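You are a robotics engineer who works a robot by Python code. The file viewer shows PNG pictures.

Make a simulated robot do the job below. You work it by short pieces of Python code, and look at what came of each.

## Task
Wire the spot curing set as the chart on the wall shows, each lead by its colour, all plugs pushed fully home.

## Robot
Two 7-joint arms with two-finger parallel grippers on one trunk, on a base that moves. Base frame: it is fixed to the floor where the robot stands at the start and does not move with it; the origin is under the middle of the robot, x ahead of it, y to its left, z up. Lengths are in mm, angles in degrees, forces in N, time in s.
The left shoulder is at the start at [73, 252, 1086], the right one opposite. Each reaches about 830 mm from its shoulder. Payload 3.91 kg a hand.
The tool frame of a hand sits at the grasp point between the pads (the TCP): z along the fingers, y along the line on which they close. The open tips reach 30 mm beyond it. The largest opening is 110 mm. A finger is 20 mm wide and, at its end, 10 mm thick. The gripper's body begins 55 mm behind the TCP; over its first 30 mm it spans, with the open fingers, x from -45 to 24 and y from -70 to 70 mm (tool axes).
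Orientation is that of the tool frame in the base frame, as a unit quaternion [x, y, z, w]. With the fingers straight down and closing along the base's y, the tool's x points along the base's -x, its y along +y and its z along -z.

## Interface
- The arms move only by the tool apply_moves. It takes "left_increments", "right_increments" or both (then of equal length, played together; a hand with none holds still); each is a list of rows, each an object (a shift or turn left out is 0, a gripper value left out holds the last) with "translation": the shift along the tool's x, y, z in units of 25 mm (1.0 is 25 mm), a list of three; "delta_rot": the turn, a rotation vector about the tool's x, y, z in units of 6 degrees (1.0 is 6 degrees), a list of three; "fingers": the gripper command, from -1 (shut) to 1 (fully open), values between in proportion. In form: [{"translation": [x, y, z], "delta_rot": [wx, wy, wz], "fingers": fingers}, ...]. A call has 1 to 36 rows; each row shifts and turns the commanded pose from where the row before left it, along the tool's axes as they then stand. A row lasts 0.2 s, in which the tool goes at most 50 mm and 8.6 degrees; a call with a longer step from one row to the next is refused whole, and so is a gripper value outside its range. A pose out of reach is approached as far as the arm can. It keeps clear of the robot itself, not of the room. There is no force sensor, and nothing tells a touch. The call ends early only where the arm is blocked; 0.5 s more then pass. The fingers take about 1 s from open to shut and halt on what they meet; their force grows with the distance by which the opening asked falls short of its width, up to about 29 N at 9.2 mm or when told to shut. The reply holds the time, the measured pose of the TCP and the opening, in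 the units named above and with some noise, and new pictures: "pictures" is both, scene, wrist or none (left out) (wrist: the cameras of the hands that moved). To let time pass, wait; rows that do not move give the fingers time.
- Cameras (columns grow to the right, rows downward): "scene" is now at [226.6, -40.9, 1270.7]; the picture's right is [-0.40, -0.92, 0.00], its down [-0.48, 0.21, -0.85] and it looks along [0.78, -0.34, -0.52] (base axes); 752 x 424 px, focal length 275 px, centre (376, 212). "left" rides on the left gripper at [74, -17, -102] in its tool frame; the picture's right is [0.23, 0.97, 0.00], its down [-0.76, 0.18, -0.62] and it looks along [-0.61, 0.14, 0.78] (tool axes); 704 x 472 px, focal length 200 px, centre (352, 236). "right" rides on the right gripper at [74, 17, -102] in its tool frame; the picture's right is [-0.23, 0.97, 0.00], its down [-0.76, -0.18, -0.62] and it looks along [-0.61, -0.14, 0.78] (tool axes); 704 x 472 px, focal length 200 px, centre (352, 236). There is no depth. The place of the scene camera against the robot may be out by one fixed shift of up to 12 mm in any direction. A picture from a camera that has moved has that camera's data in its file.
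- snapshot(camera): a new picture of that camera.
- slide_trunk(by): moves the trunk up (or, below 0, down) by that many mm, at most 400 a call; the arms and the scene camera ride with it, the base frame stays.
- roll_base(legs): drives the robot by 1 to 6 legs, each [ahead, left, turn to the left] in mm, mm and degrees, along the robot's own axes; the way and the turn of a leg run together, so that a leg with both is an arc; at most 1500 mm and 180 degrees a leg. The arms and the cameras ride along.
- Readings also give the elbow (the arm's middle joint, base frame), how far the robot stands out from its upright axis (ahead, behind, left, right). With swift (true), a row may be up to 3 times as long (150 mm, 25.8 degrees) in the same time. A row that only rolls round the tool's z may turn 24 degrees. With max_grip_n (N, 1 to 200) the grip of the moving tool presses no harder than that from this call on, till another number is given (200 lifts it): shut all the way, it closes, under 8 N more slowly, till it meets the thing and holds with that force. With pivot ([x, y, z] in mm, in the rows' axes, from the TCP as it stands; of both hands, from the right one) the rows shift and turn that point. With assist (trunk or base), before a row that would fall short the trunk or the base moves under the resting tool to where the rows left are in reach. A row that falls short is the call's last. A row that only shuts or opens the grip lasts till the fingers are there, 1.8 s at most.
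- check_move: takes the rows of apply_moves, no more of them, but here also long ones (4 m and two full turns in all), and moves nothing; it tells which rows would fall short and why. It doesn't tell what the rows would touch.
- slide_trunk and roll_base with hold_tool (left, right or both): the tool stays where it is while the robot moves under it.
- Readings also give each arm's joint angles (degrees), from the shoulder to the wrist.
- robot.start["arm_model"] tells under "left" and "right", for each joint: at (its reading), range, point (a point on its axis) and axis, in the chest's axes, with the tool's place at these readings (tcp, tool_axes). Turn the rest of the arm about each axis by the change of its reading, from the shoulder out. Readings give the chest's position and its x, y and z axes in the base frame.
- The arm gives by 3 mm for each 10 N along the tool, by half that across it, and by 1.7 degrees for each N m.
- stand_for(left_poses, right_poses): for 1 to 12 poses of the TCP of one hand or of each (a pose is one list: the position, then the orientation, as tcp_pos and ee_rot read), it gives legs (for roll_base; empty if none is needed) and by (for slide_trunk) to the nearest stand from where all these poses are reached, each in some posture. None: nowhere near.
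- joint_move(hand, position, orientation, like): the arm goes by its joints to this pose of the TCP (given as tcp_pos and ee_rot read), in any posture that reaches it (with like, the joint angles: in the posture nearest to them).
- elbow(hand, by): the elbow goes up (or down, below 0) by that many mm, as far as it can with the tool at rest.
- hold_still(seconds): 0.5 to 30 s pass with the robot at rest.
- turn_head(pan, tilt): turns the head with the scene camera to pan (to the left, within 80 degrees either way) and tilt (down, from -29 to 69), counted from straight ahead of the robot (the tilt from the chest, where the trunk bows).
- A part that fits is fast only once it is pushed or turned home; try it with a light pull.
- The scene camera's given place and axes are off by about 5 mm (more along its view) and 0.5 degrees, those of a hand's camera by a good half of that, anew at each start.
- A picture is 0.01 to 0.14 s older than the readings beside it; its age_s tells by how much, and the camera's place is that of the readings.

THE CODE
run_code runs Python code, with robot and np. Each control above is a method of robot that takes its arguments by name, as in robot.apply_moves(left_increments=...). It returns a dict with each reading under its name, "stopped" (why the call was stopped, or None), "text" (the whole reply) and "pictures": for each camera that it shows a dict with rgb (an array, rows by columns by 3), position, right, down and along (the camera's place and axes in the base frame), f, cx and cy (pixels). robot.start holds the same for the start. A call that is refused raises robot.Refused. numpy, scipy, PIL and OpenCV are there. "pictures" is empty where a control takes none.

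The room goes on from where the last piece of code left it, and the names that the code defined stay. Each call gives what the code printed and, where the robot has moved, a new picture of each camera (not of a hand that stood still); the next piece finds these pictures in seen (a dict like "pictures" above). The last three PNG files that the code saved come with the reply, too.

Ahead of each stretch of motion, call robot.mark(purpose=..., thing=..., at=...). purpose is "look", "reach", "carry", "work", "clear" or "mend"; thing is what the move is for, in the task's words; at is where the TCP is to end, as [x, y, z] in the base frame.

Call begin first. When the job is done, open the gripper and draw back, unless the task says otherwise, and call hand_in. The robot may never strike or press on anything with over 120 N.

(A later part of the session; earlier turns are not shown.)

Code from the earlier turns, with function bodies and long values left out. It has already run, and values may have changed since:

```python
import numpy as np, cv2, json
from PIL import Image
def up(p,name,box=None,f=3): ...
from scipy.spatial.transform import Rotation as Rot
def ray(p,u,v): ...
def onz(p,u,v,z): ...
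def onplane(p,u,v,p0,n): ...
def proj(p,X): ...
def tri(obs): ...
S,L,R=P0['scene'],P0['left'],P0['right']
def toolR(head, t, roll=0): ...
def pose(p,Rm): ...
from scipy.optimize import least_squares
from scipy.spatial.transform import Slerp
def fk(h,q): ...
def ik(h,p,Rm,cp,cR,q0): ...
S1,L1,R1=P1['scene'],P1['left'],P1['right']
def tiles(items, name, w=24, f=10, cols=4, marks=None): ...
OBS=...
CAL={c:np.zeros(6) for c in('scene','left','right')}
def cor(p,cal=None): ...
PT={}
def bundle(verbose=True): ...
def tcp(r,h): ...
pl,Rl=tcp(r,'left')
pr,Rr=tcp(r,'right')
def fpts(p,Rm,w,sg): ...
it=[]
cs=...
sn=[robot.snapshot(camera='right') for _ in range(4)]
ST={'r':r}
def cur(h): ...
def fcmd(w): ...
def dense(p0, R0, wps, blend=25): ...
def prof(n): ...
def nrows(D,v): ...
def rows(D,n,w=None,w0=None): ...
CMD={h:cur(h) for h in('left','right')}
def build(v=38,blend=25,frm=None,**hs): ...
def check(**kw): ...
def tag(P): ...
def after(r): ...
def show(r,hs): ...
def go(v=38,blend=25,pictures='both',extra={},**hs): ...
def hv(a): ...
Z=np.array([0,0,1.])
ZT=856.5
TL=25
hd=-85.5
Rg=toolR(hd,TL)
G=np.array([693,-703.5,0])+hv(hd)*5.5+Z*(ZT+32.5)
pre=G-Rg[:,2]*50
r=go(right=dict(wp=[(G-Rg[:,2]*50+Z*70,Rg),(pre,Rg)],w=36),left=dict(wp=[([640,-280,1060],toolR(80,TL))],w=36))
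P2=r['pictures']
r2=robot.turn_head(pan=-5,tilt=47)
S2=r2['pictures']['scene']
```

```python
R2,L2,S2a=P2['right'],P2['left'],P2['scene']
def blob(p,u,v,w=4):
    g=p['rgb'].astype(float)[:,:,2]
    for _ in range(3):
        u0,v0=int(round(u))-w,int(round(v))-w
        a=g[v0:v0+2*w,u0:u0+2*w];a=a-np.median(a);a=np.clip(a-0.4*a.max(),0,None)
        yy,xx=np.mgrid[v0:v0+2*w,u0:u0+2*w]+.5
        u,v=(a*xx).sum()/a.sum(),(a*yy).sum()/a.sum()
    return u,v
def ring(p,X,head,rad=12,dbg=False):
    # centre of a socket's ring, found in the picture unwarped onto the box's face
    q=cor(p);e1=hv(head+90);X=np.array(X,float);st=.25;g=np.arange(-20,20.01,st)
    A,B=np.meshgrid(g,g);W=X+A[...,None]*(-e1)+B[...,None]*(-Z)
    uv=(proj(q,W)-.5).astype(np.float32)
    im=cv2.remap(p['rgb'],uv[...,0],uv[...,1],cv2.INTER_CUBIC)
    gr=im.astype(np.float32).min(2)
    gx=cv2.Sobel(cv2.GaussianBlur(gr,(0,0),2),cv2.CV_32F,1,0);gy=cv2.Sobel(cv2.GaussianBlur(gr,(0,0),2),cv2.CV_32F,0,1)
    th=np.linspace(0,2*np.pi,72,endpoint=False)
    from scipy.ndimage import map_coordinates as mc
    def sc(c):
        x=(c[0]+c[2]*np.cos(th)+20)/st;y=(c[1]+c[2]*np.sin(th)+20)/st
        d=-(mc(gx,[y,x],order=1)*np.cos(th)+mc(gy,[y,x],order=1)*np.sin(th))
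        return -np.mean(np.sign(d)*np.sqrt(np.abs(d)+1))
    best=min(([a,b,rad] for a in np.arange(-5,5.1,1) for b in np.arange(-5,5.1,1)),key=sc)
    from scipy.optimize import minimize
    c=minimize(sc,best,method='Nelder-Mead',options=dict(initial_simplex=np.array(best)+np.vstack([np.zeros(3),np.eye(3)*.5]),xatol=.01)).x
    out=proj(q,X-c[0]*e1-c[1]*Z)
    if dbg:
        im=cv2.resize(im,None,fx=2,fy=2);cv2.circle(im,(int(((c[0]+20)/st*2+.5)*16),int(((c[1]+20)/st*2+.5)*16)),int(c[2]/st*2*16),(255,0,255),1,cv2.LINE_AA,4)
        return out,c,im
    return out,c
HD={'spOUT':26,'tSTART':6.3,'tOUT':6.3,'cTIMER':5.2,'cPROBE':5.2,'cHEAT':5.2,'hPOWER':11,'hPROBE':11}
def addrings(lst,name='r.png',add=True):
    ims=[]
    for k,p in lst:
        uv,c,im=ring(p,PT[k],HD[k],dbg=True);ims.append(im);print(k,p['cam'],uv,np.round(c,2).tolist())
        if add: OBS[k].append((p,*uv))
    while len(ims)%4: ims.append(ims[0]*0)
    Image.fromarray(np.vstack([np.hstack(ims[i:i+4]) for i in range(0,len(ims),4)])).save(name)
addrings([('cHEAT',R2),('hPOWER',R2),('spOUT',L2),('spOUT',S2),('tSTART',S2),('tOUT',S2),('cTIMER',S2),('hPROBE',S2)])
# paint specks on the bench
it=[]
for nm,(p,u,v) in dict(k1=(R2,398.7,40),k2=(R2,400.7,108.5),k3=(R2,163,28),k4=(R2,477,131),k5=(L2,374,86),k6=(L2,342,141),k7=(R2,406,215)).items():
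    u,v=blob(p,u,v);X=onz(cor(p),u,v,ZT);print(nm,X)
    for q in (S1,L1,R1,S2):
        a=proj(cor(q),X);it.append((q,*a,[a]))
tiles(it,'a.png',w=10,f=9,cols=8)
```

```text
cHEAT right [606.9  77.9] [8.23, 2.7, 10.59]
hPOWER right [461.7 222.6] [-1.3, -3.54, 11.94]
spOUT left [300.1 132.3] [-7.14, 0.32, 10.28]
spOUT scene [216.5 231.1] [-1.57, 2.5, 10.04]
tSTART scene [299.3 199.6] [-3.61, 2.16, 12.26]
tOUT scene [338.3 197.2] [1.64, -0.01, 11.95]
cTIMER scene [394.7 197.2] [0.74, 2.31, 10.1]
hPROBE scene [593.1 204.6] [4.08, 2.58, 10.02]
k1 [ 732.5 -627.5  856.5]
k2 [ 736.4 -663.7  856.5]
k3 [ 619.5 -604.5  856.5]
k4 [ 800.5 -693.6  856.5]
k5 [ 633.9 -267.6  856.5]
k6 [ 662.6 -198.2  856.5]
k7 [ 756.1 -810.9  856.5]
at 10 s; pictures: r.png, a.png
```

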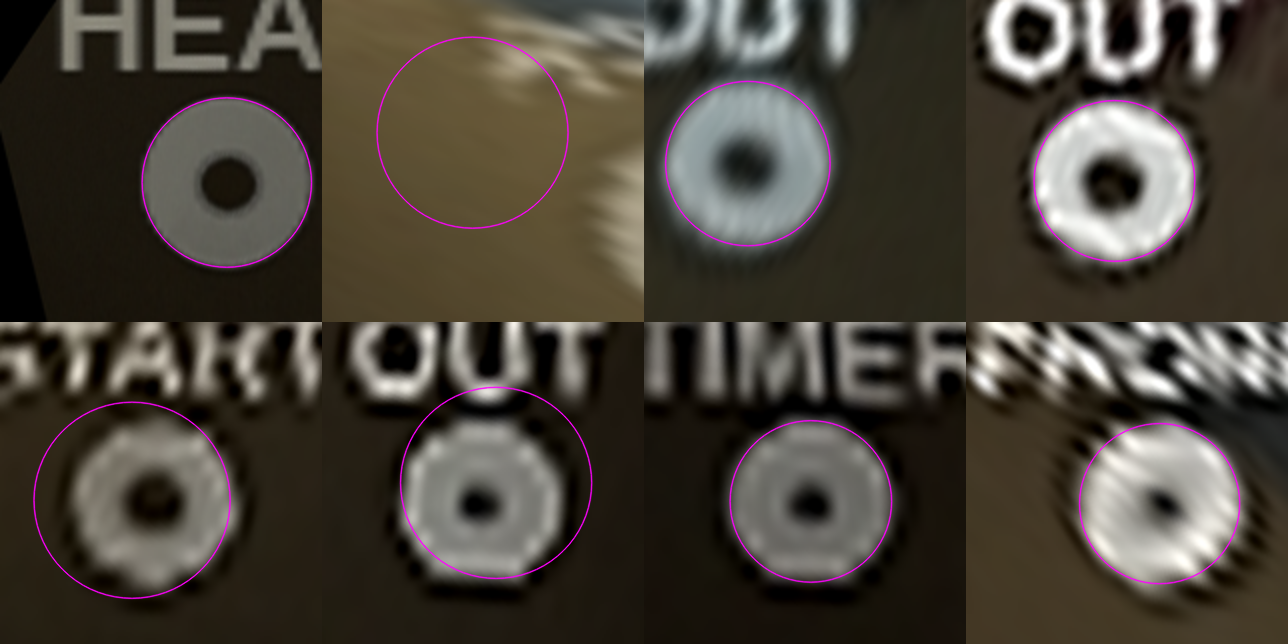

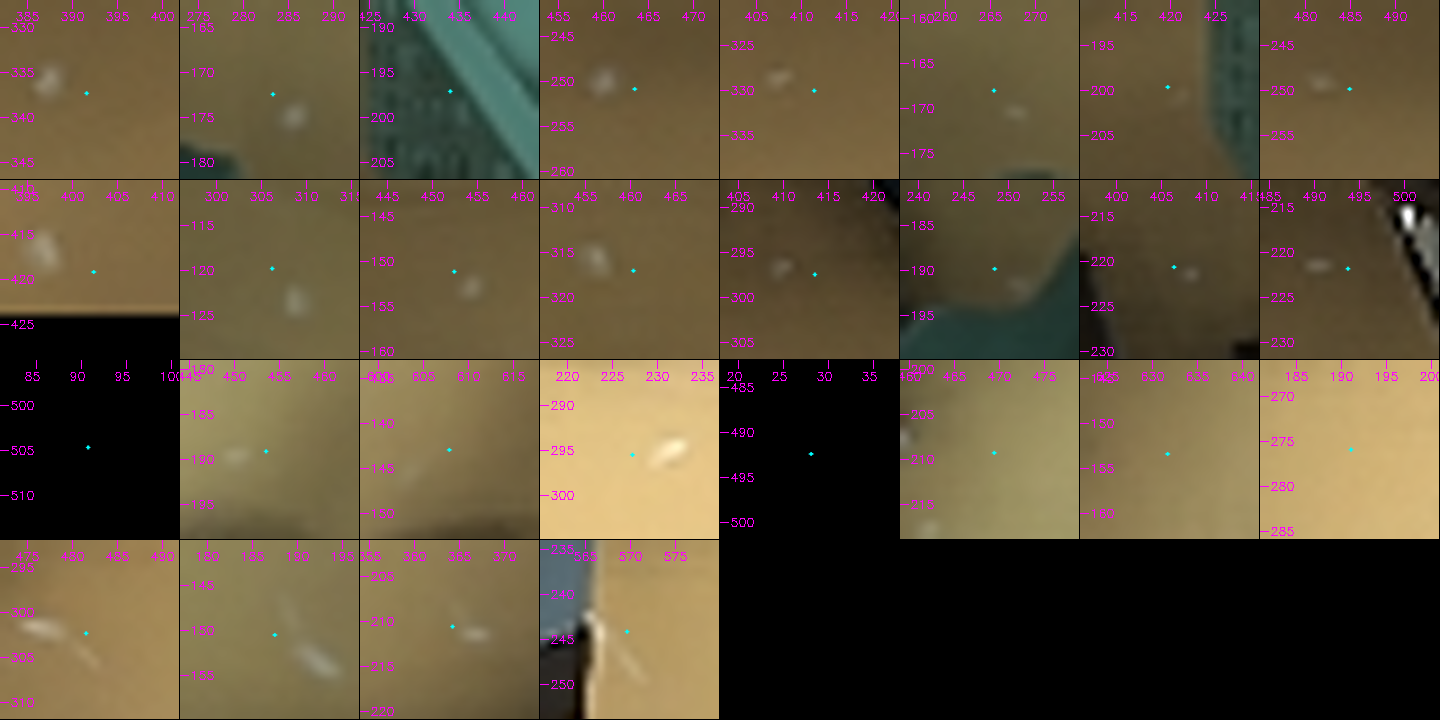

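```python
for k in('hPOWER','tSTART','tOUT'): OBS[k].pop()
ring.__defaults__=(10.1,False)
OBS['hPOWER'].append((R2,454.8,225.3))
OBS['k1']=[(p,*blob(p,u,v,w)) for p,u,v,w in[(R2,398.7,40,9),(S1,387.3,336,4),(L1,285.7,175,4),(S2,459.8,250.2,4)]]
OBS['k2']=[(p,*blob(p,u,v,w)) for p,u,v,w in[(R2,400.7,108.5,6),(S1,407.3,328.7,4),(L1,267.8,170.4,3),(S2,481.8,249.2,4)]]
OBS['k3']=[(p,*blob(p,u,v,w)) for p,u,v,w in[(R2,163,28,10),(S1,397,416.7,4),(L1,308.7,123.5,4),(R1,454.3,153.7,3),(S2,456.5,315.7,4)]]
OBS['k4']=[(p,*blob(p,u,v,w)) for p,u,v,w in[(R2,477,131,6),(S1,410,296.7,3),(R1,408.3,221.4,3),(S2,490.3,221.5,4)]]
OBS['k5']=[(p,*blob(p,u,v,w)) for p,u,v,w in[(L2,374,86,5),(L1,450.3,189.6,3),(S2,231.2,295,4)]]
OBS['k7']=[(p,*blob(p,u,v,w)) for p,u,v,w in[(R2,406,215,4),(S1,476.3,301.7,4),(L1,192.3,153.5,5),(R1,366.7,211.5,4)]]
bundle(False)
addrings([('tSTART',S2),('tOUT',S2)])
bundle()
```

```text
scene [-4.39, 0.98, 0.74, 0.14, 0.37, -0.28]
left [-0.28, 0.72, -7.59, -0.01, -0.01, -0.17]
right [1.35, 2.13, -6.84, 0.26, -0.09, 0.01]
tSTART scene [301.  199.7] [0.32, 0.13, 9.97]
tOUT scene [337.4 198.2] [0.43, -0.08, 9.97]
spOUT [ 720.7 -228.4  900.3] [[0.2, 0.1], [-0.1, 0.2], [0.0, -0.1], [-0.6, -0.2], [-0.2, -0.2]]
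tSTART [ 798.2 -345.4  900.8] [[0.1, -0.1], [0.2, -0.1], [-0.0, 0.0], [-0.1, -0.0]]
tOUT [ 805.2 -409.   901.2] [[0.0, 0.0], [0.2, -0.2], [0.2, -0.0], [-0.0, -0.0], [-0.2, 0.0]]
cTIMER [ 814.2 -510.4  900.8] [[0.3, -0.0], [0.1, -0.4], [0.2, -0.3], [0.1, 0.3], [-0.3, 0.1]]
cPROBE [ 819.7 -574.   901.1] [[0.1, 0.1], [-0.0, -0.2], [0.2, -0.2], [0.3, 0.2]]
cHEAT [ 826.1 -638.3  900.7] [[0.2, -0.2], [-0.1, -0.4], [0.3, -0.4], [0.0, -0.2]]
hPOWER [ 797.8 -773.5  901.4] [[0.0, -0.1], [-0.4, -0.5], [0.2, 0.2], [0.3, 0.4], [-0.1, 0.1], [0.2, -0.2]]
hPROBE [ 813.3 -855.4  902.8] [[0.4, 0.0], [0.2, -0.2], [-0.3, 0.4], [0.1, -0.0], [-0.7, 0.5]]
redRboot [ 689.5 -704.   870. ] [[0.0, -0.0], [0.0, 0.0], [0.0, 0.2], [-0.1, 0.1]]
whiteRboot [ 653.9 -831.   870.5] [[0.3, 0.3], [-0.0, 0.1], [-0.6, -0.3]]
yelRboot [ 606.2 -780.8  867.6] [[0.2, 0.2], [0.0, 0.4], [0.2, -0.1]]
redLboot [ 665.5 -266.7  867.3] [[0.1, -0.2], [0.0, 0.2], [0.0, 0.0]]
whiteLboot [ 634.4 -395.9  870.8] [[0.0, -0.1], [-0.0, -0.2], [-0.2, -0.4], [0.2, -0.1], [-0.5, 0.2]]
yelLboot [ 566.5 -345.3  871. ] [[0.2, -0.1], [-0.1, -0.1], [-0.4, -0.1], [0.0, -0.3], [-0.3, 0.4]]
yelLtip [ 562.  -283.2  869.7] [[-0.2, -0.0], [0.3, 0.2], [0.2, 0.1], [0.1, 0.2], [-0.3, -0.3]]
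k1 [ 733.1 -622.6  862. ] [[-0.0, 0.1], [0.3, -0.1], [-0.0, 0.2], [-0.5, 0.1]]
k2 [ 737.3 -659.5  861.3] [[0.1, 0.3], [0.2, 0.2], [-0.1, 0.2], [-0.6, 0.1]]
k3 [ 620.4 -599.5  862.5] [[0.0, 0.1], [0.4, -0.0], [0.0, 0.1], [0.0, -0.2], [-0.7, -0.1]]
k4 [ 800.4 -688.2  862.3] [[0.0, 0.2], [0.0, -0.0], [-0.1, 0.0], [-0.5, 0.1]]
k5 [ 633.5 -274.8  862.4] [[-0.1, -0.2], [0.1, -0.1], [-0.2, -0.1]]
k7 [ 756.2 -803.7  862.4] [[0.0, -0.0], [0.2, 0.2], [-0.1, 0.2], [0.1, -0.1]]
scene [-4.54, 0.92, 0.77, 0.13, 0.38, -0.3]
left [-0.27, 0.73, -7.58, -0.01, -0.02, -0.17]
right [1.41, 2.15, -6.87, 0.26, -0.09, 0.01]
at 10 s; pictures: r.png
```

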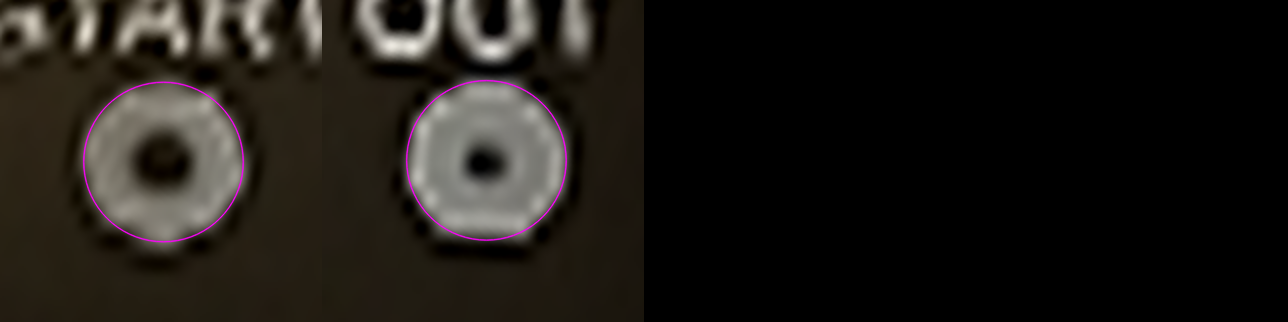

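```python
def drawl(im,pts,u0,v0,f,col=(255,0,255),closed=True):
    cv2.polylines(im,[((np.array(pts)-[u0,v0])*f*16).astype(np.int32)],closed,col,1,cv2.LINE_AA,4)
def crop(p,u,v,w,f,lines=(),gain=1.0):
    u0,v0=int(round(u))-w,int(round(v))-w
    im=cv2.copyMakeBorder(p['rgb'],300,300,300,300,cv2.BORDER_CONSTANT)[v0+300:v0+300+2*w,u0+300:u0+300+2*w]
    im=cv2.resize(np.ascontiguousarray(im),None,fx=f,fy=f,interpolation=cv2.INTER_CUBIC)
    if gain!=1: im=np.clip(im*gain,0,255).astype(np.uint8)
    for l in lines: drawl(im,l[0],u0,v0,f,*l[1:])
    st=5 if w<=16 else (10 if w<=50 else 20)
    for a in range((u0//st+1)*st,u0+2*w,st):
        x=int((a-u0)*f);cv2.line(im,(x,0),(x,8),(255,255,255),1);cv2.putText(im,str(a),(x-12,20),0,0.4,(255,255,255),1)
    for b in range((v0//st+1)*st,v0+2*w,st):
        y=int((b-v0)*f);cv2.line(im,(0,y),(8,y),(255,255,255),1);cv2.putText(im,str(b),(10,y+4),0,0.4,(255,255,255),1)
    return im
def sheet(ims,name,cols=4):
    ims=list(ims);cols=min(cols,len(ims))
    while len(ims)%cols: ims.append(ims[0]*0)
    Image.fromarray(np.vstack([np.hstack(ims[i:i+cols]) for i in range(0,len(ims),cols)])).save(name)
def pad(p_,R_,w,sg): return np.array([p_+R_@np.array([x,sg*w/2,z]) for x,z in((10,0),(10,30),(-10,30),(-10,0))])
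ims=[]
for P,(p_,R_),w in((L1,(pl,Rl),110),(R1,(pr,Rr),110),(L2,tcp(r,'left'),36),(R2,tcp(r,'right'),36)):
    for sg in(-1,1):
        uv=proj(cor(P),pad(p_,R_,w,sg));c=uv[1:3].mean(0)
        ims.append(crop(P,c[0],c[1]+4,24,8,[(uv,(255,0,255),False)],1.5))
sheet(ims,'a.png')
```

```text
at 10 s; pictures: a.png
```

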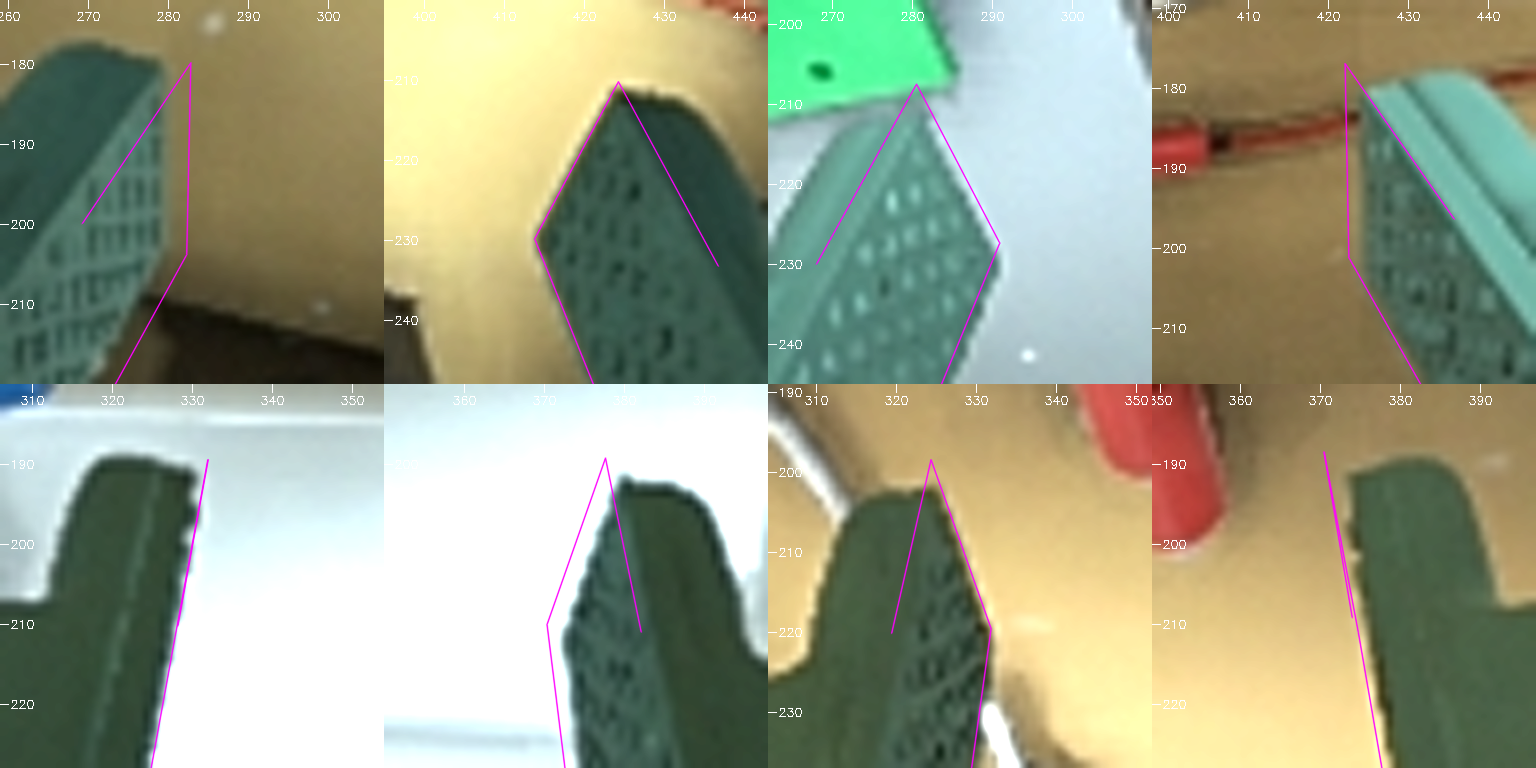

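```python
# fingertip corners: (picture, tcp pose, opening, side, corner A uv, corner B uv)
FO=[(L1,(pl,Rl),110,-1,(279.4,180.3),(279.5,203.3)),(L1,(pl,Rl),110,1,(424,211.2),(414,230)),
    (R1,(pr,Rr),110,-1,(280.3,211),(291,230)),(R1,(pr,Rr),110,1,(424.5,180.2),(424.5,203)),
    (L2,tcp(r,'left'),36,-1,(330.6,190.7),None),(L2,tcp(r,'left'),36,1,(379.6,201.7),(372.2,212)),
    (R2,tcp(r,'right'),36,-1,(324.8,202),(332,221.5)),(R2,tcp(r,'right'),36,1,(373.6,191.2),None)]
SH=np.zeros(3);FG=np.array([9.3,29.5,1.15]);PN={}
def cor(p,cal=None,sh=None,pn=None):
    c=(cal or CAL)[p['cam']].copy()
    c=c+(PN.get(id(p),0) if pn is None else pn)
    M=np.array([p['right'],p['down'],p['along']]).T
    U,_,Vt=np.linalg.svd(M);M=U@Vt
    M2=M@Rot.from_rotvec(np.radians(c[3:6])).as_matrix()
    q=dict(p);q['position']=np.array(p['position'])+M@c[:3]+((SH if sh is None else sh) if p['cam']=='scene' else 0);q['right'],q['down'],q['along']=M2.T
    return q
FLAT=['k1','k2','k3','k4','k5','k7']
def bundle(verbose=True):
    global SH,FG,ZT
    names=list(OBS);cams=list(CAL);pics={}
    for k in names:
        for p,u,v in OBS[k]: pics[id(p)]=p
    ids=list(pics);nP=len(ids);o=25+6*nP
    x0=np.r_[np.concatenate([CAL[c] for c in cams]),SH,FG,ZT,np.concatenate([PN.get(i,np.zeros(6)) for i in ids]),np.concatenate([tri([(cor(p),u,v) for p,u,v in OBS[k]])[0] for k in names])]
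    sig={'scene':np.array([4,4,7,.5,.5,.5]),'left':np.array([2.5,2.5,5,.3,.3,.3]),'right':np.array([2.5,2.5,5,.3,.3,.3])}
    sp=np.array([.35,.35,.35,.07,.07,.07])
    def f(x,split=False):
        cal={c:x[6*i:6*i+6] for i,c in enumerate(cams)};res=[];out={}
        Q={i:cor(pics[i],cal,x[18:21],x[25+6*n:31+6*n]) for n,i in enumerate(ids)}
        for j,k in enumerate(names):
            X=x[o+3*j:o+3+3*j];out[k]=[]
            for p,u,v in OBS[k]:
                e=proj(Q[id(p)],X)-[u,v];res.append(e/(0.5 if 'boot' in k or 'tip' in k else 0.25))
                if split: out[k].append(e.round(1).tolist())
            if k in FLAT: res.append([(X[2]-x[24])/.1])
        out['f']=[]
        for p,(p_,R_),w,sg,a,b in FO:
            q=cor(p,cal,x[18:21],np.zeros(6))
            for uv,sx in((a,1),(b,-1)):
                if uv is not None:
                    e=proj(q,p_+R_@[sx*x[21],sg*(w/2+x[23]),x[22]])-uv;res.append(e/1.0);out['f'].append(e.round(1).tolist())
        if split: return out
        return np.r_[np.concatenate(res),np.concatenate([cal[c]/sig[c] for c in cams]),x[18:21]/6,(x[21:24]-[9.5,29.5,1])/[.7,.7,1],(x[25:o].reshape(-1,6)/sp).ravel()]
    rr=least_squares(f,x0,loss='soft_l1',f_scale=2,max_nfev=15,x_scale='jac');x=rr.x
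    for i,c in enumerate(cams): CAL[c]=x[6*i:6*i+6]
    SH,FG,ZT=x[18:21],x[21:24],x[24]
    for n,i in enumerate(ids): PN[i]=x[25+6*n:31+6*n]
    out=f(x,True)
    for j,k in enumerate(names):
        PT[k]=x[o+3*j:o+3+3*j]
        if verbose is True or (verbose and k in verbose): print(k,PT[k],out[k])
    if verbose is True: print(out['f'])
    for c in cams: print(c,np.round(CAL[c],2).tolist())
    print('shift',SH,'finger',FG,'bench',round(ZT,2))
import time;t0=time.time();bundle();print(time.time()-t0)
```

```text
spOUT [ 719.7 -228.1  899.7] [[0.0, 0.0], [0.0, 0.0], [-0.0, -0.0], [-0.0, -0.0], [-0.0, -0.1]]
tSTART [ 797.1 -345.   899.9] [[0.0, 0.0], [0.1, 0.0], [-0.0, 0.0], [0.0, -0.0]]
tOUT [ 804.  -408.6  900.3] [[-0.1, -0.0], [0.1, -0.0], [0.1, -0.0], [0.0, -0.1], [0.1, 0.0]]
cTIMER [ 813.1 -509.9  899.5] [[0.1, 0.1], [0.0, -0.1], [-0.0, -0.1], [-0.0, 0.1], [-0.0, 0.0]]
cPROBE [ 818.8 -573.7  899.6] [[0.0, 0.1], [-0.0, 0.1], [0.0, -0.0], [0.1, -0.0]]
cHEAT [ 824.8 -637.5  899.2] [[0.1, -0.1], [0.0, -0.1], [0.0, -0.1], [-0.0, -0.0]]
hPOWER [ 797.2 -773.3  899.5] [[-0.0, -0.2], [-0.1, -0.1], [0.1, 0.1], [0.1, 0.1], [-0.0, 0.1], [0.1, -0.0]]
hPROBE [ 813.7 -855.7  899.4] [[0.1, 0.2], [-0.1, -0.2], [-0.1, 0.1], [0.0, -0.0], [-0.0, 0.1]]
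redRboot [ 688.5 -703.7  868.5] [[-0.0, -0.1], [-0.0, -0.4], [0.1, 0.0], [0.1, 0.4]]
whiteRboot [ 654.1 -832.1  866.9] [[0.3, 0.1], [0.1, -0.1], [-0.7, -0.3]]
yelRboot [ 606.  -781.5  864.3] [[0.2, 0.0], [0.1, 0.2], [0.2, -0.0]]
redLboot [ 664. -267.  867.] [[0.0, -0.2], [0.0, 0.2], [0.1, 0.0]]
whiteLboot [ 633.2 -395.7  869.6] [[-0.0, -0.2], [-0.0, -0.2], [-0.3, -0.4], [0.2, 0.0], [-0.3, 0.1]]
yelLboot [ 565.3 -345.1  869.9] [[0.1, -0.2], [-0.1, -0.0], [-0.4, -0.2], [-0.0, -0.2], [-0.1, 0.3]]
yelLtip [ 560.8 -283.   868.7] [[-0.2, -0.1], [0.2, 0.2], [0.1, 0.1], [0.0, 0.3], [-0.1, -0.4]]
k1 [ 732.5 -622.   860.1] [[-0.0, -0.0], [0.0, -0.0], [-0.0, 0.0], [0.0, -0.0]]
k2 [ 736.4 -658.5  860.1] [[-0.0, 0.2], [-0.3, 0.2], [0.1, 0.1], [-0.1, -0.2]]
k3 [ 619.9 -599.2  860.1] [[0.0, -0.0], [0.1, -0.0], [-0.0, -0.1], [-0.1, -0.1], [-0.0, -0.0]]
k4 [ 799.9 -687.8  860.1] [[-0.0, 0.0], [-0.2, 0.1], [-0.1, -0.0], [0.0, -0.0]]
k5 [ 633.2 -273.7  860.1] [[-0.1, 0.0], [-0.1, 0.1], [-0.0, 0.1]]
k7 [ 755.9 -803.6  860.1] [[0.0, -0.1], [0.1, 0.0], [-0.1, -0.0], [0.1, 0.0]]
[[0.9, 0.3], [0.5, -0.2], [0.7, 0.3], [0.9, -0.1], [0.4, 0.0], [-0.6, -0.6], [0.5, 0.0], [0.7, -0.3], [-0.8, -0.5], [-1.6, -1.2], [-1.1, 8.0], [-0.2, 0.1], [-0.4, 0.1], [-0.5, 0.5]]
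scene [-1.0, -0.31, 2.91, 0.2, 0.21, -0.14]
left [0.23, 0.85, -6.48, 0.17, -0.01, -0.18]
right [0.23, -0.08, -6.24, 0.19, -0.0, 0.06]
shift [-3.2  2.6 -1.7] finger [ 9.3 29.8  0.9] bench 860.11
9.805769681930542
at 10 s; pictures: none, as the robot has not moved
```

```python
FO[5]=(L2,tcp(r,'left'),36,1,(379.6,201.2),(372.2,221.3))
from scipy.ndimage import map_coordinates as mc
def circ(c,d,rad,n=48):
    a=np.cross(d,[0,0,1.]);a/=np.linalg.norm(a);b=np.cross(d,a);t=np.linspace(0,2*np.pi,n,endpoint=False)
    return c+rad*(np.outer(np.cos(t),a)+np.outer(np.sin(t),b))
def hull(q,c,d,r_,l0,l1):
    uv=proj(q,np.vstack([circ(c+d*l0,d,r_),circ(c+d*l1,d,r_)]))
    return uv[cv2.convexHull(uv.astype(np.float32),returnPoints=False)[:,0]]
def sdist(H,pts):
    E=np.roll(H,-1,0)-H;n=np.stack([E[:,1],-E[:,0]],1);n/=np.linalg.norm(n,axis=1,keepdims=True)+1e-12
    if np.mean(np.sum(n*(H-H.mean(0)),1))<0: n=-n
    D=pts@n.T-np.sum(n*H,1);return D.max(1),n[D.argmax(1)]
def resamp(H,step=1.0):
    C=np.vstack([H,H[:1]]);s_=np.r_[0,np.cumsum(np.linalg.norm(np.diff(C,axis=0),axis=1))];t=np.arange(0,s_[-1],step)
    return np.stack([np.interp(t,s_,C[:,0]),np.interp(t,s_,C[:,1])],1)
def edges(p,H,rng,excl=()):
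    pts=resamp(H);_,n=sdist(H,pts)
    keep=np.ones(len(pts),bool)
    for E,mg in excl: keep&=sdist(E,pts)[0]>mg
    pts,n=pts[keep],n[keep]
    if len(pts)==0: return pts
    o=np.arange(-rng-.5,rng+.51,.1);X=pts[:,None]+n[:,None]*o[None,:,None]-.5
    u0,v0=np.maximum(np.floor(X.reshape(-1,2).min(0)).astype(int)-6,0);u1,v1=np.ceil(X.reshape(-1,2).max(0)).astype(int)+6
    im=p['rgb'][v0:v1,u0:u1].astype(float)
    pr_=np.stack([mc(im[...,c],[X[...,1]-v0,X[...,0]-u0],order=3,mode='nearest') for c in range(3)],-1)
    g=np.linalg.norm(pr_[:,10:]-pr_[:,:-10],axis=2);oo=o[5:-5]
    j=(g*np.exp(-(oo/(1.5*rng))**2)).argmax(1);ok=(g[np.arange(len(j)),j]>8)&(j>0)&(j<len(oo)-1)
    return (pts+n*oo[j][:,None])[ok]
def dvec(h,pt): return hv(h)*np.cos(np.radians(pt))+Z*np.sin(np.radians(pt))
DIM={'red':[7,26,9.5,2.75],'white':[7,28,14,1.75],'yellow':[8,28,30,3.2],'green':[7,30,14,1.75]}
def pluglines(q,c,d,dim):
    return [(hull(q,c,d,dim[0],0,dim[1]),(0,255,255)),(hull(q,c,d,dim[3],dim[1],dim[1]+dim[2]),(255,0,255)),(proj(q,circ(c,d,dim[0])),(0,255,255)),(hull(q,c,d,3.6,-8,0),(255,128,255))]
def fitplug(col,c0,h0,pics,dims=False,name='a.png',flat=True,rngs=(2.5,2,1.5,1.2,1.2),excl=None):
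    # c: centre of the body's rear face
    dim=list(DIM[col]);x=np.array([c0[0],c0[1],ZT+dim[0] if flat else c0[2],h0,0,dim[0],dim[1]],float);Qs=[cor(p) for p in pics];xi=x.copy()
    for rng in rngs:
        c,d=x[:3],dvec(x[3],x[4]);E=[]
        for p,q in zip(pics,Qs):
            ex=[(hull(q,c,d,4,-14,0),1.0),(hull(q,c,d,dim[3],x[6],x[6]+dim[2]),0.8)]+list((excl or {}).get(id(p),[]))
            E.append(edges(p,hull(q,c,d,x[5],0,x[6]),rng,ex))
        def f(x):
            d=dvec(x[3],x[4]);res=[sdist(hull(q,x[:3],d,x[5],0,x[6]),e)[0]/.6 for q,e in zip(Qs,E) if len(e)]
            sd=(1,3) if dims else (.02,.05)
            pri=[(x[2]-ZT-x[5])/.1,x[4]/.3] if flat else [(x[2]-xi[2])/3,x[4]/3]
            return np.r_[np.concatenate(res),pri,(x[5]-dim[0])/sd[0],(x[6]-dim[1])/sd[1]]
        rr=least_squares(f,x,loss='cauchy',diff_step=None,x_scale=1.);x=rr.x
    dim[0],dim[1]=x[5],x[6];c,d=x[:3],dvec(x[3],x[4]);ims=[]
    for p,q in zip(pics,Qs):
        Ls=pluglines(q,c,d,dim);A=np.vstack([l[0] for l in Ls]);m=(A.min(0)+A.max(0))/2;w=[k for k in(16,24,32,48,64,96,192) if k>(A.max(0)-A.min(0)).max()/2+3][0]
        ims.append(crop(p,m[0],m[1],w,192//w,Ls))
    if name: sheet(ims,name)
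    print(col,'rear',c,'head',round(x[3],1),'pitch',round(x[4],1),'r',round(x[5],2),'len',round(x[6],1))
    return c,x[3],dim,ims
A=[]
A+=fitplug('red',PT['redRboot']+hv(-85.5)*4,-85.5,[R2,S1,L1,R1],True,None)[3]
A+=fitplug('red',PT['redLboot']+hv(95)*4,95,[L2,S2,L1,R1],True,None)[3]
sheet(A,'a.png');A=[]
A+=fitplug('white',PT['whiteRboot']+hv(-85)*4,-85,[S2,S1,L1,R1],True,None)[3]
A+=fitplug('white',PT['whiteLboot']+hv(90)*4,90,[S2,L1,R1,L],True,None)[3]
A+=fitplug('yellow',PT['yelLboot']+hv(94)*4,94,[L2,S2,L1,R1],True,None)[3]
sheet(A,'b.png')
```

```text
red rear [ 690.2 -709.   866.9] head -87.6 pitch -0.1 r 6.75 len 25.9
red rear [ 663.4 -264.1  866.8] head 92.5 pitch 0.0 r 6.69 len 26.8
white rear [ 654.7 -836.3  866.6] head -87.8 pitch 0.0 r 6.5 len 26.5
white rear [ 633.5 -390.6  868.7] head 92.5 pitch 0.0 r 6.4 len 26.6
yellow rear [ 566.2 -340.9  868.3] head 95.1 pitch 0.0 r 6.88 len 27.6
at 10 s; pictures: a.png, b.png
```

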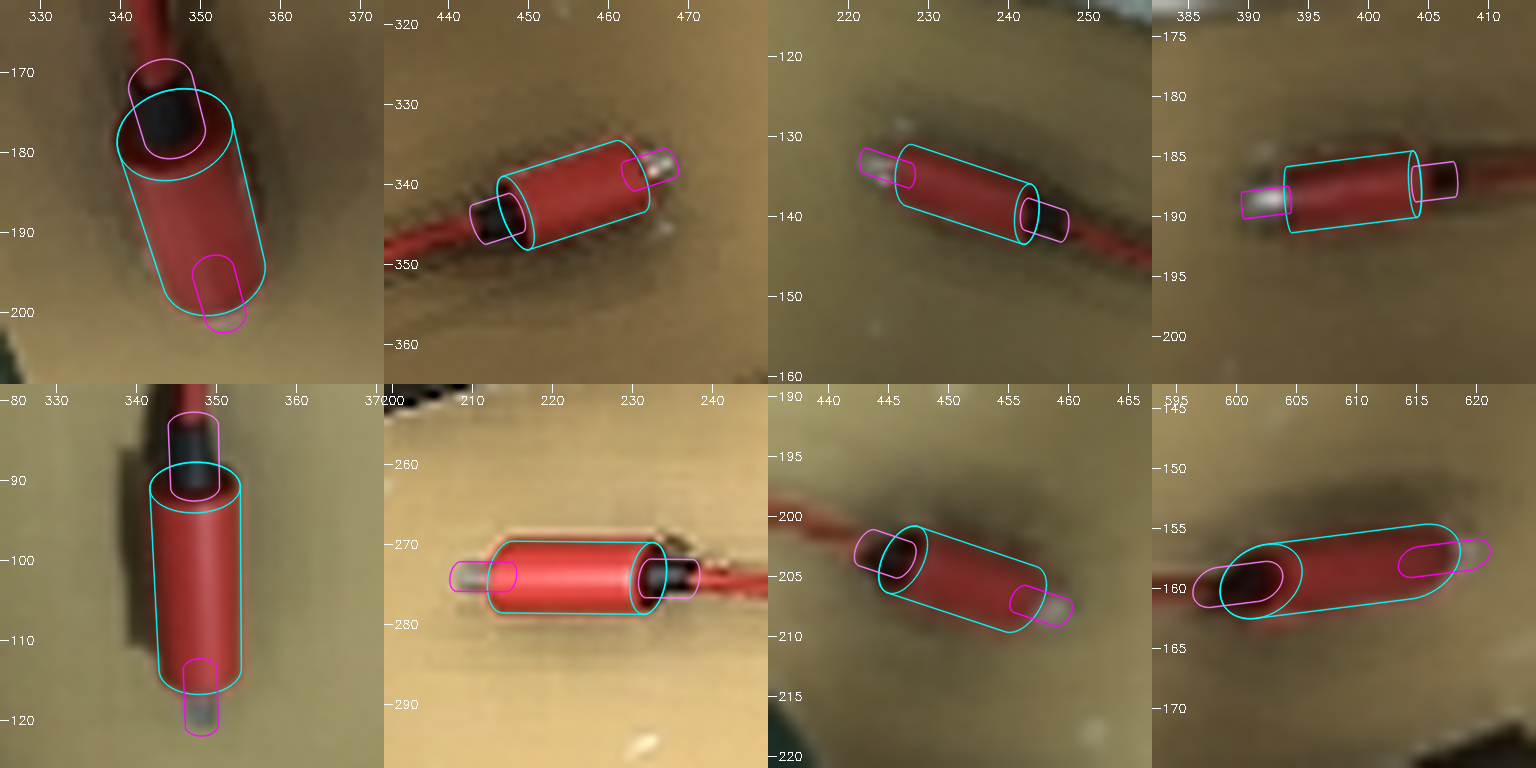

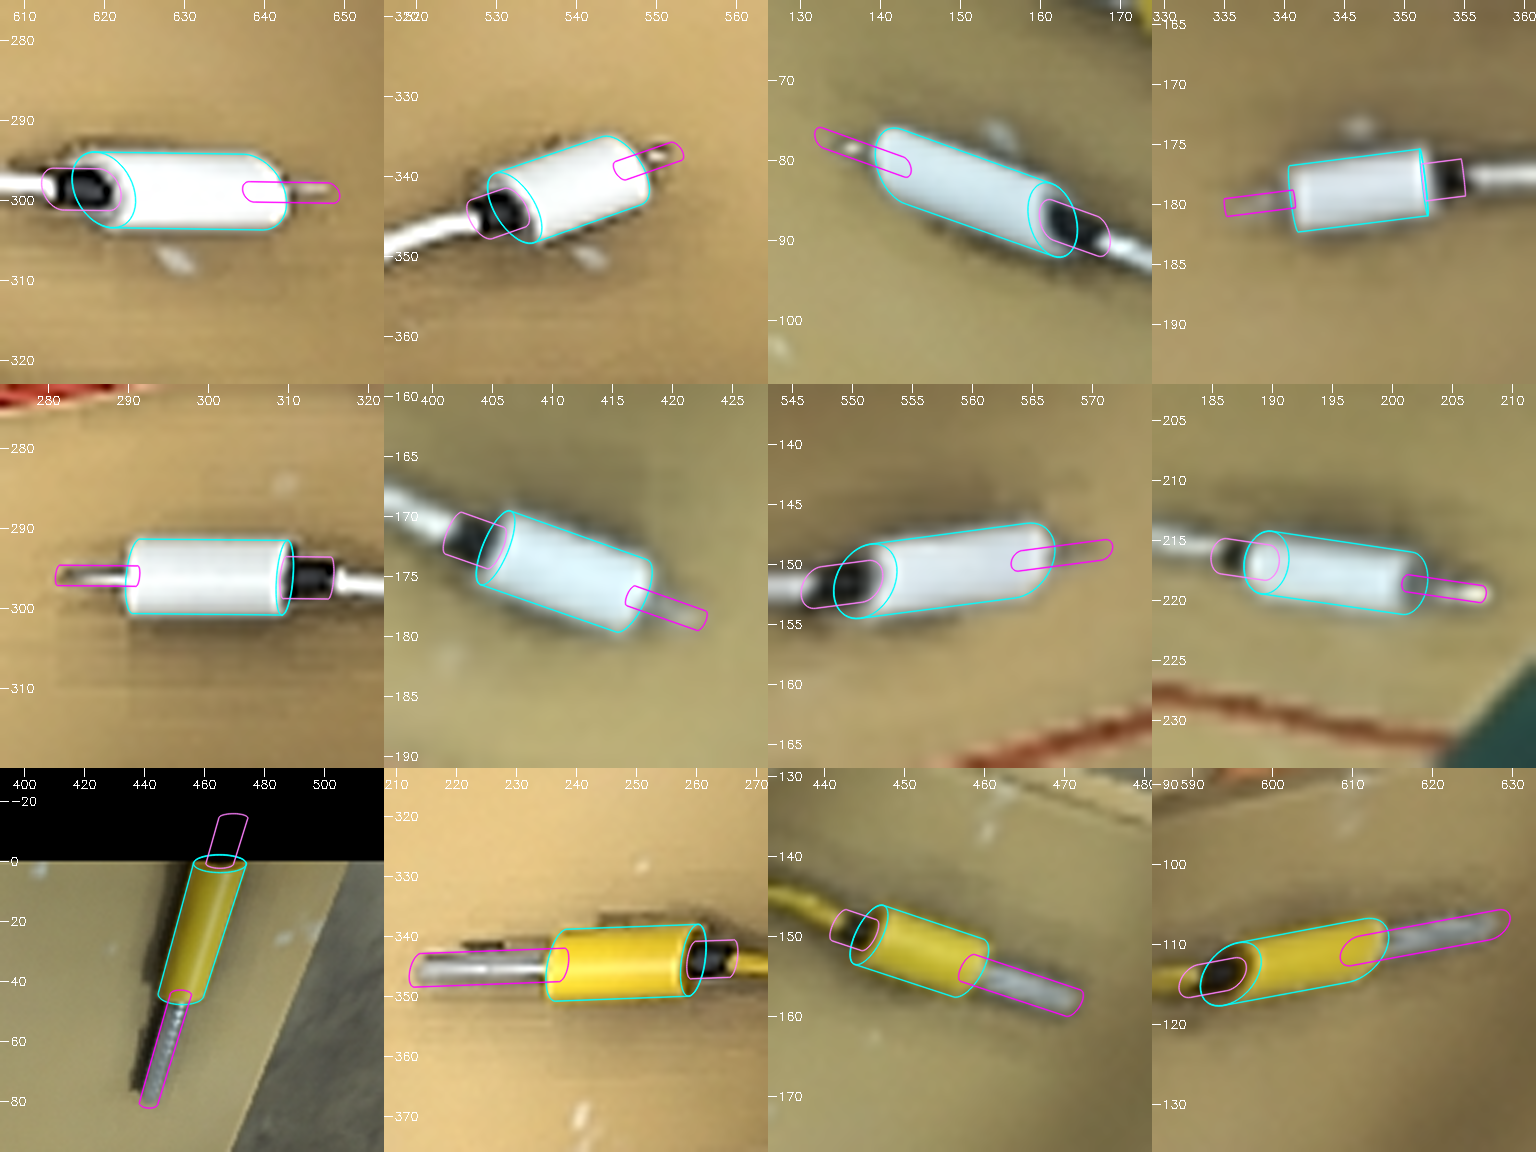

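```python
DIM={'red':[6.6,26.2,9.5,2.75],'white':[6.45,26.5,14,1.75],'yellow':[6.9,27.5,30,3.2],'green':[6.5,26.5,14,1.75]}
def graspof(c,h,col,t=TL,margin=4.5,clear=0.8):
    tr=np.radians(t);Rg=toolR(h,t)
    G=np.array(c,float)+hv(h)*(DIM[col][1]-margin-(30*np.sin(tr)+10*np.cos(tr)));G[2]=ZT+30*np.cos(tr)+10*np.sin(tr)+clear
    return G,Rg
cR,hR=np.array([690.2,-709,866.7]),-87.6
G,Rg=graspof(cR,hR,'red');print(G)
r=go(v=22,pictures='wrist',right=dict(wp=[(G,Rg)],w=30));R3=r['pictures']['right']
sheet([crop(R3,352,205,48,8,pluglines(cor(R3),cR,hv(hR),DIM['red'])),crop(R3,352,205,48,8)],'a.png')
```

```text
[ 690.2 -709.   892.3]
right [ 691.  -708.9  891.5] err [ 0.8  0.1 -0.8] rot err [-0.1  0.1 -0.1] w 30.0 q [-34.3, 142.5, 56.8, 121.1, -84.7, 90.2, -7.8]
chest [293.2, -512.4, 1094.9] t 11.2
at 11 s; pictures: scene, right, a.png
```

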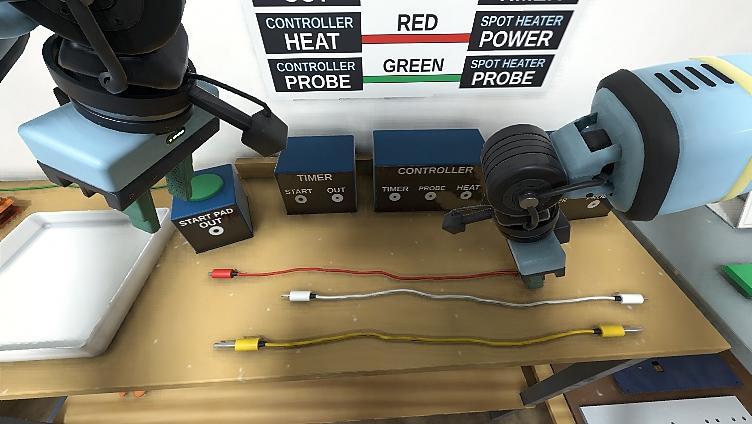

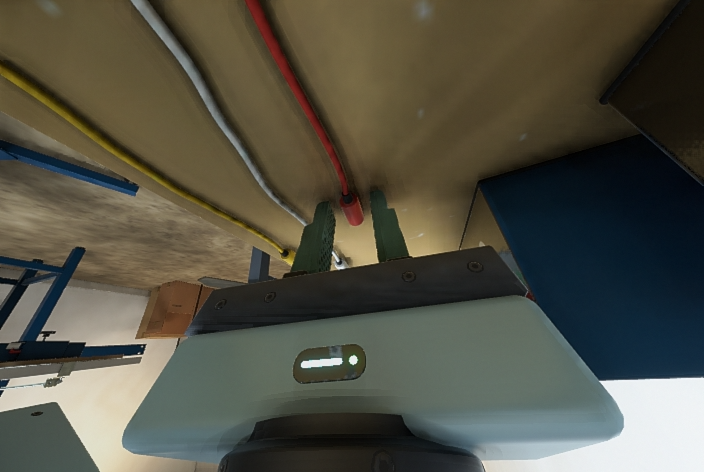

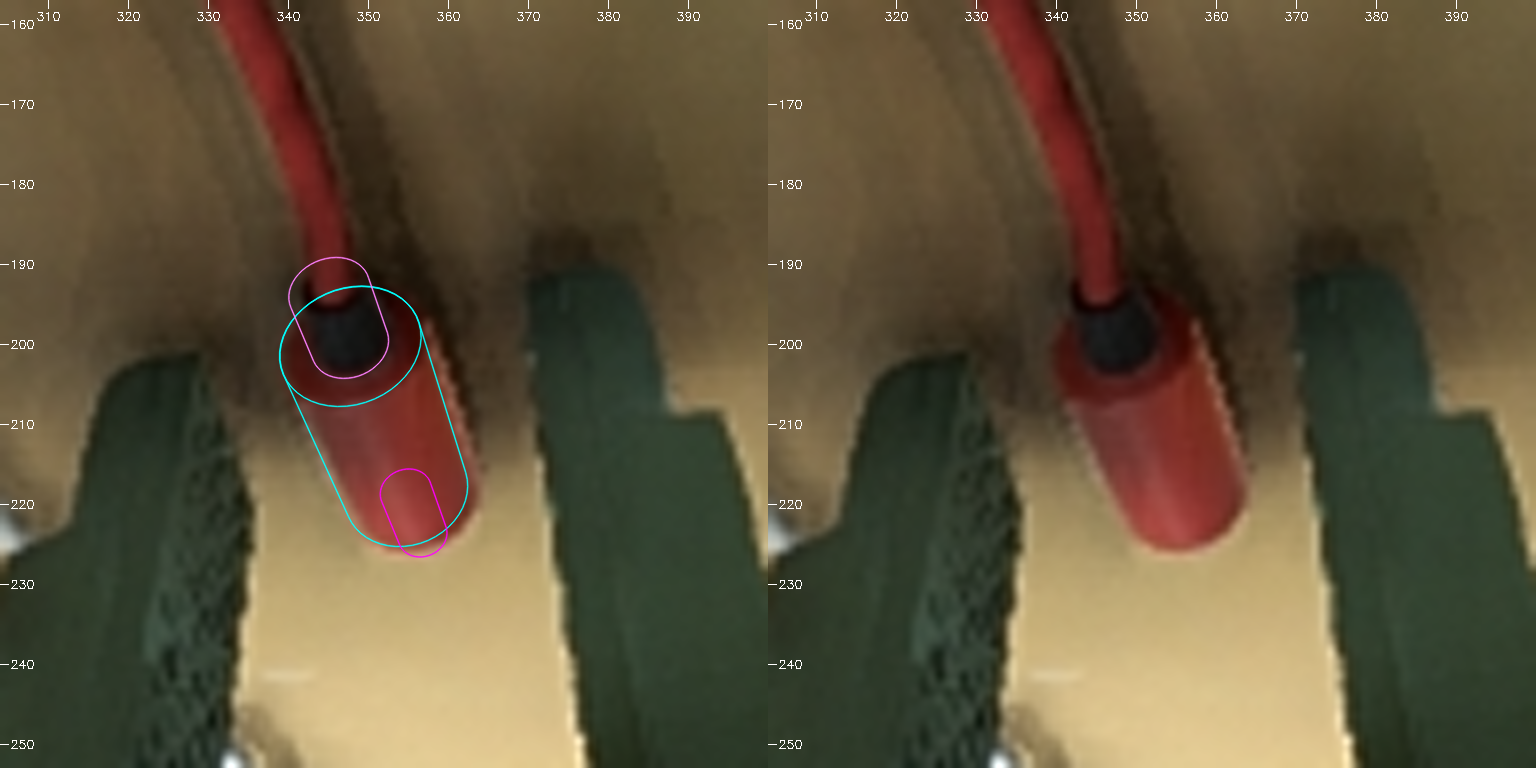

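```python
def grip(h,w,pictures='wrist',**kw):
    r=robot.apply_moves(**{h+'_increments':[{'fingers':fcmd(w)}]},pictures=pictures,**kw);after(r);show(r,[h]);return r
r=grip('right',0);R4=r['pictures']['right']
sheet([crop(R4,352,205,48,8,pluglines(cor(R4),cR,hv(hR),DIM['red'])),crop(R4,352,205,48,8)],'a.png')
```

```text
right [ 691.  -709.   891.5] err [ 0.8 -0.  -0.8] rot err [0.1 0.1 0.1] w 12.9 q [-34.3, 142.5, 56.8, 121.1, -84.7, 90.2, -7.8]
chest [293.3, -512.6, 1094.9] t 12.0
at 12 s; pictures: scene, right, a.png
```

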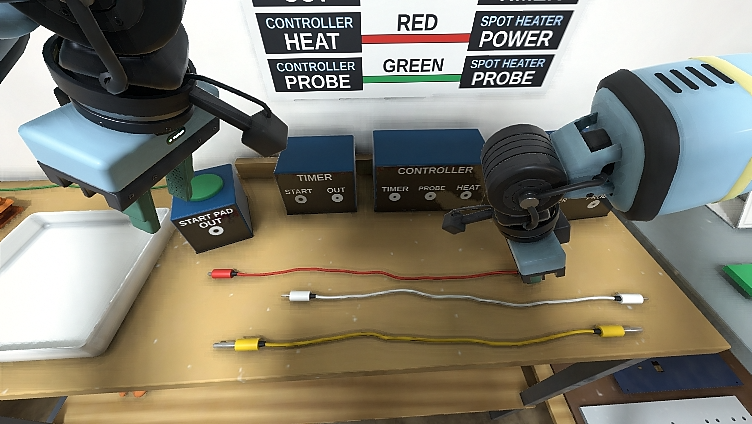

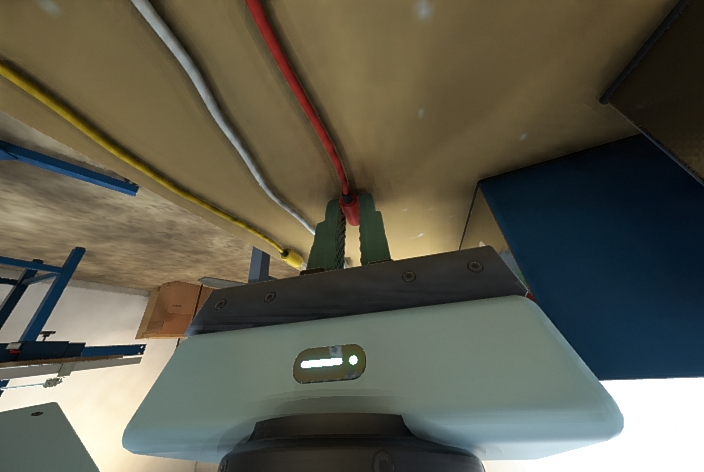

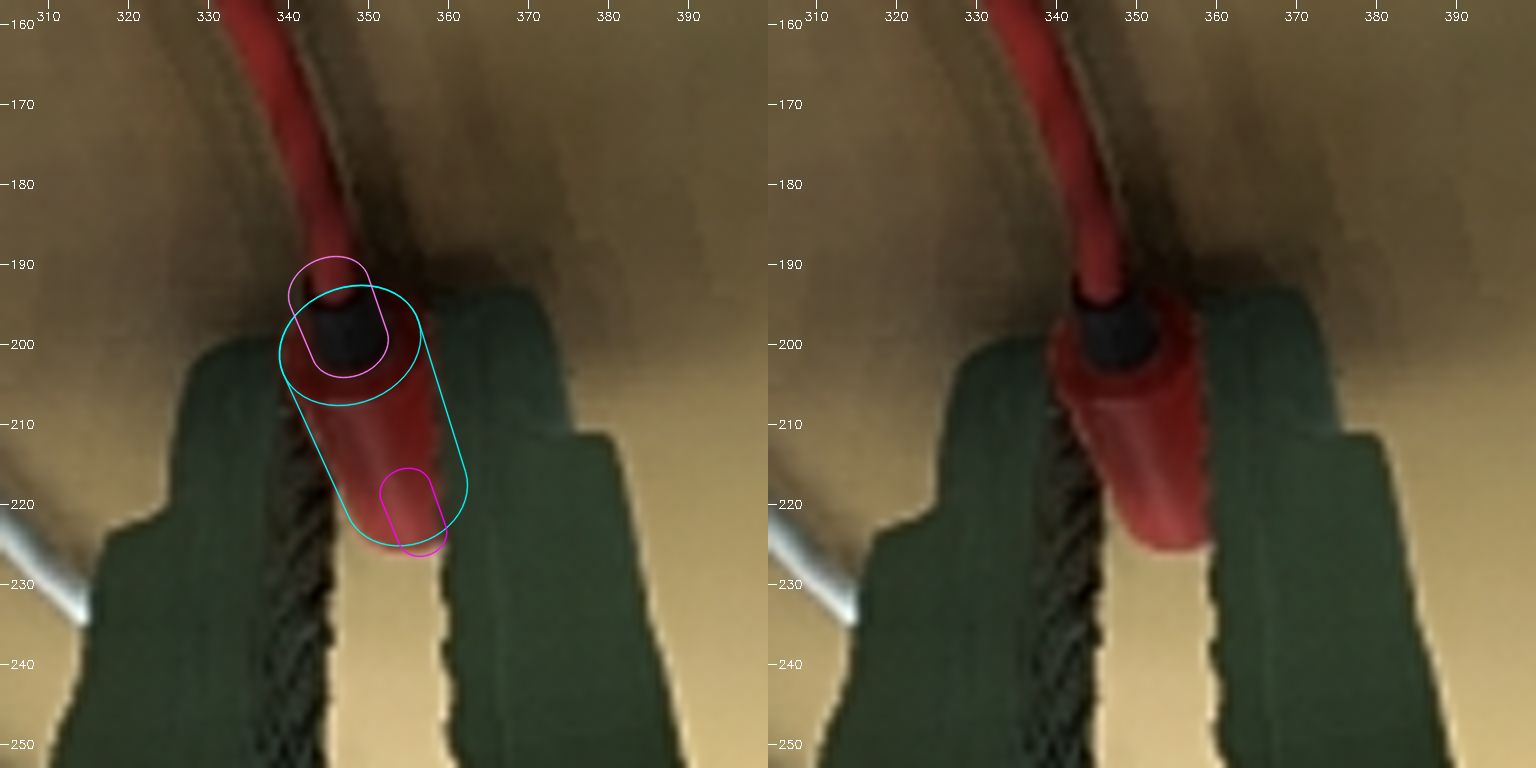

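```python
c_,h_,_,_=fitplug('red',cR,hR,[R3],False,'a.png')
HOLD={}
def sethold(h,col,c,d,r):
    p,Rm=tcp(r,h);HOLD[h]=dict(col=col,c=Rm.T@(c-p),d=Rm.T@d);print('in tool',HOLD[h]['c'],np.round(HOLD[h]['d'],3).tolist())
sethold('right','red',c_,hv(h_),r)
HOLD['right']['d'][1]=0
def plugpose(h,X,head,gap):
    # tool pose that puts the pin's tip 'gap' before the point X on the socket's axis
    H=HOLD[h];d=H['d']/np.linalg.norm(H['d']);t=np.degrees(np.arctan2(d[2],-d[0]));Rm=toolR(head+np.degrees(np.arcsin(-d[1])),t)
    dim=DIM[H['col']];tip=H['c']+d*(dim[1]+dim[2])
    return np.array(X)-hv(head)*gap-Rm@tip,Rm
def plugnow(h,r=None):
    p,Rm=tcp(r or ST['r'],h);H=HOLD[h];return p+Rm@H['c'],Rm@H['d']/np.linalg.norm(H['d'])
pp,Rp_=plugpose('right',PT['hPOWER'],11,20);print(pp)
wp=[(G+[0,-4,32],toolR(-80,TL)),([712,-778,927],toolR(-2,TL)),(pp,Rp_)]
check(right=dict(wp=wp))
robot.mark(purpose='carry',thing='red lead',at=pp.round().tolist())
r=go(v=32,right=dict(wp=wp));R5=r['pictures']['right'];S5=r['pictures']['scene']
def viewheld(h,p,k=None,name='a.png',w=48,f=8):
    c,d=plugnow(h);q=cor(p);Ls=pluglines(q,c,d,DIM[HOLD[h]['col']]);m=proj(q,c+d*30)
    if k: Ls.append((proj(q,circ(PT[k],hv(HD[k]),10)),(0,255,0)))
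    sheet([crop(p,m[0],m[1],w,f,Ls),crop(p,m[0],m[1],w,f)],name)
viewheld('right',R5,'hPOWER')
```

```text
red rear [ 691.2 -709.2  867. ] head -87.2 pitch 0.0 r 6.87 len 26.2
in tool [10.2  0.2 22.3] [-0.907, 0.004, 0.421]
[ 742.4 -784.2  924. ]
rows 16
every row is in reach
right [ 742.4 -783.2  924.4] err [0.  1.  0.4] rot err [ 0.2 -0.1 -0.1] w 12.9 q [-21.9, 107.3, 50.2, 131.0, -105.7, 65.5, -122.5]
chest [293.0, -512.8, 1095.3] t 16.1
at 16 s; pictures: scene, right, a.png
```

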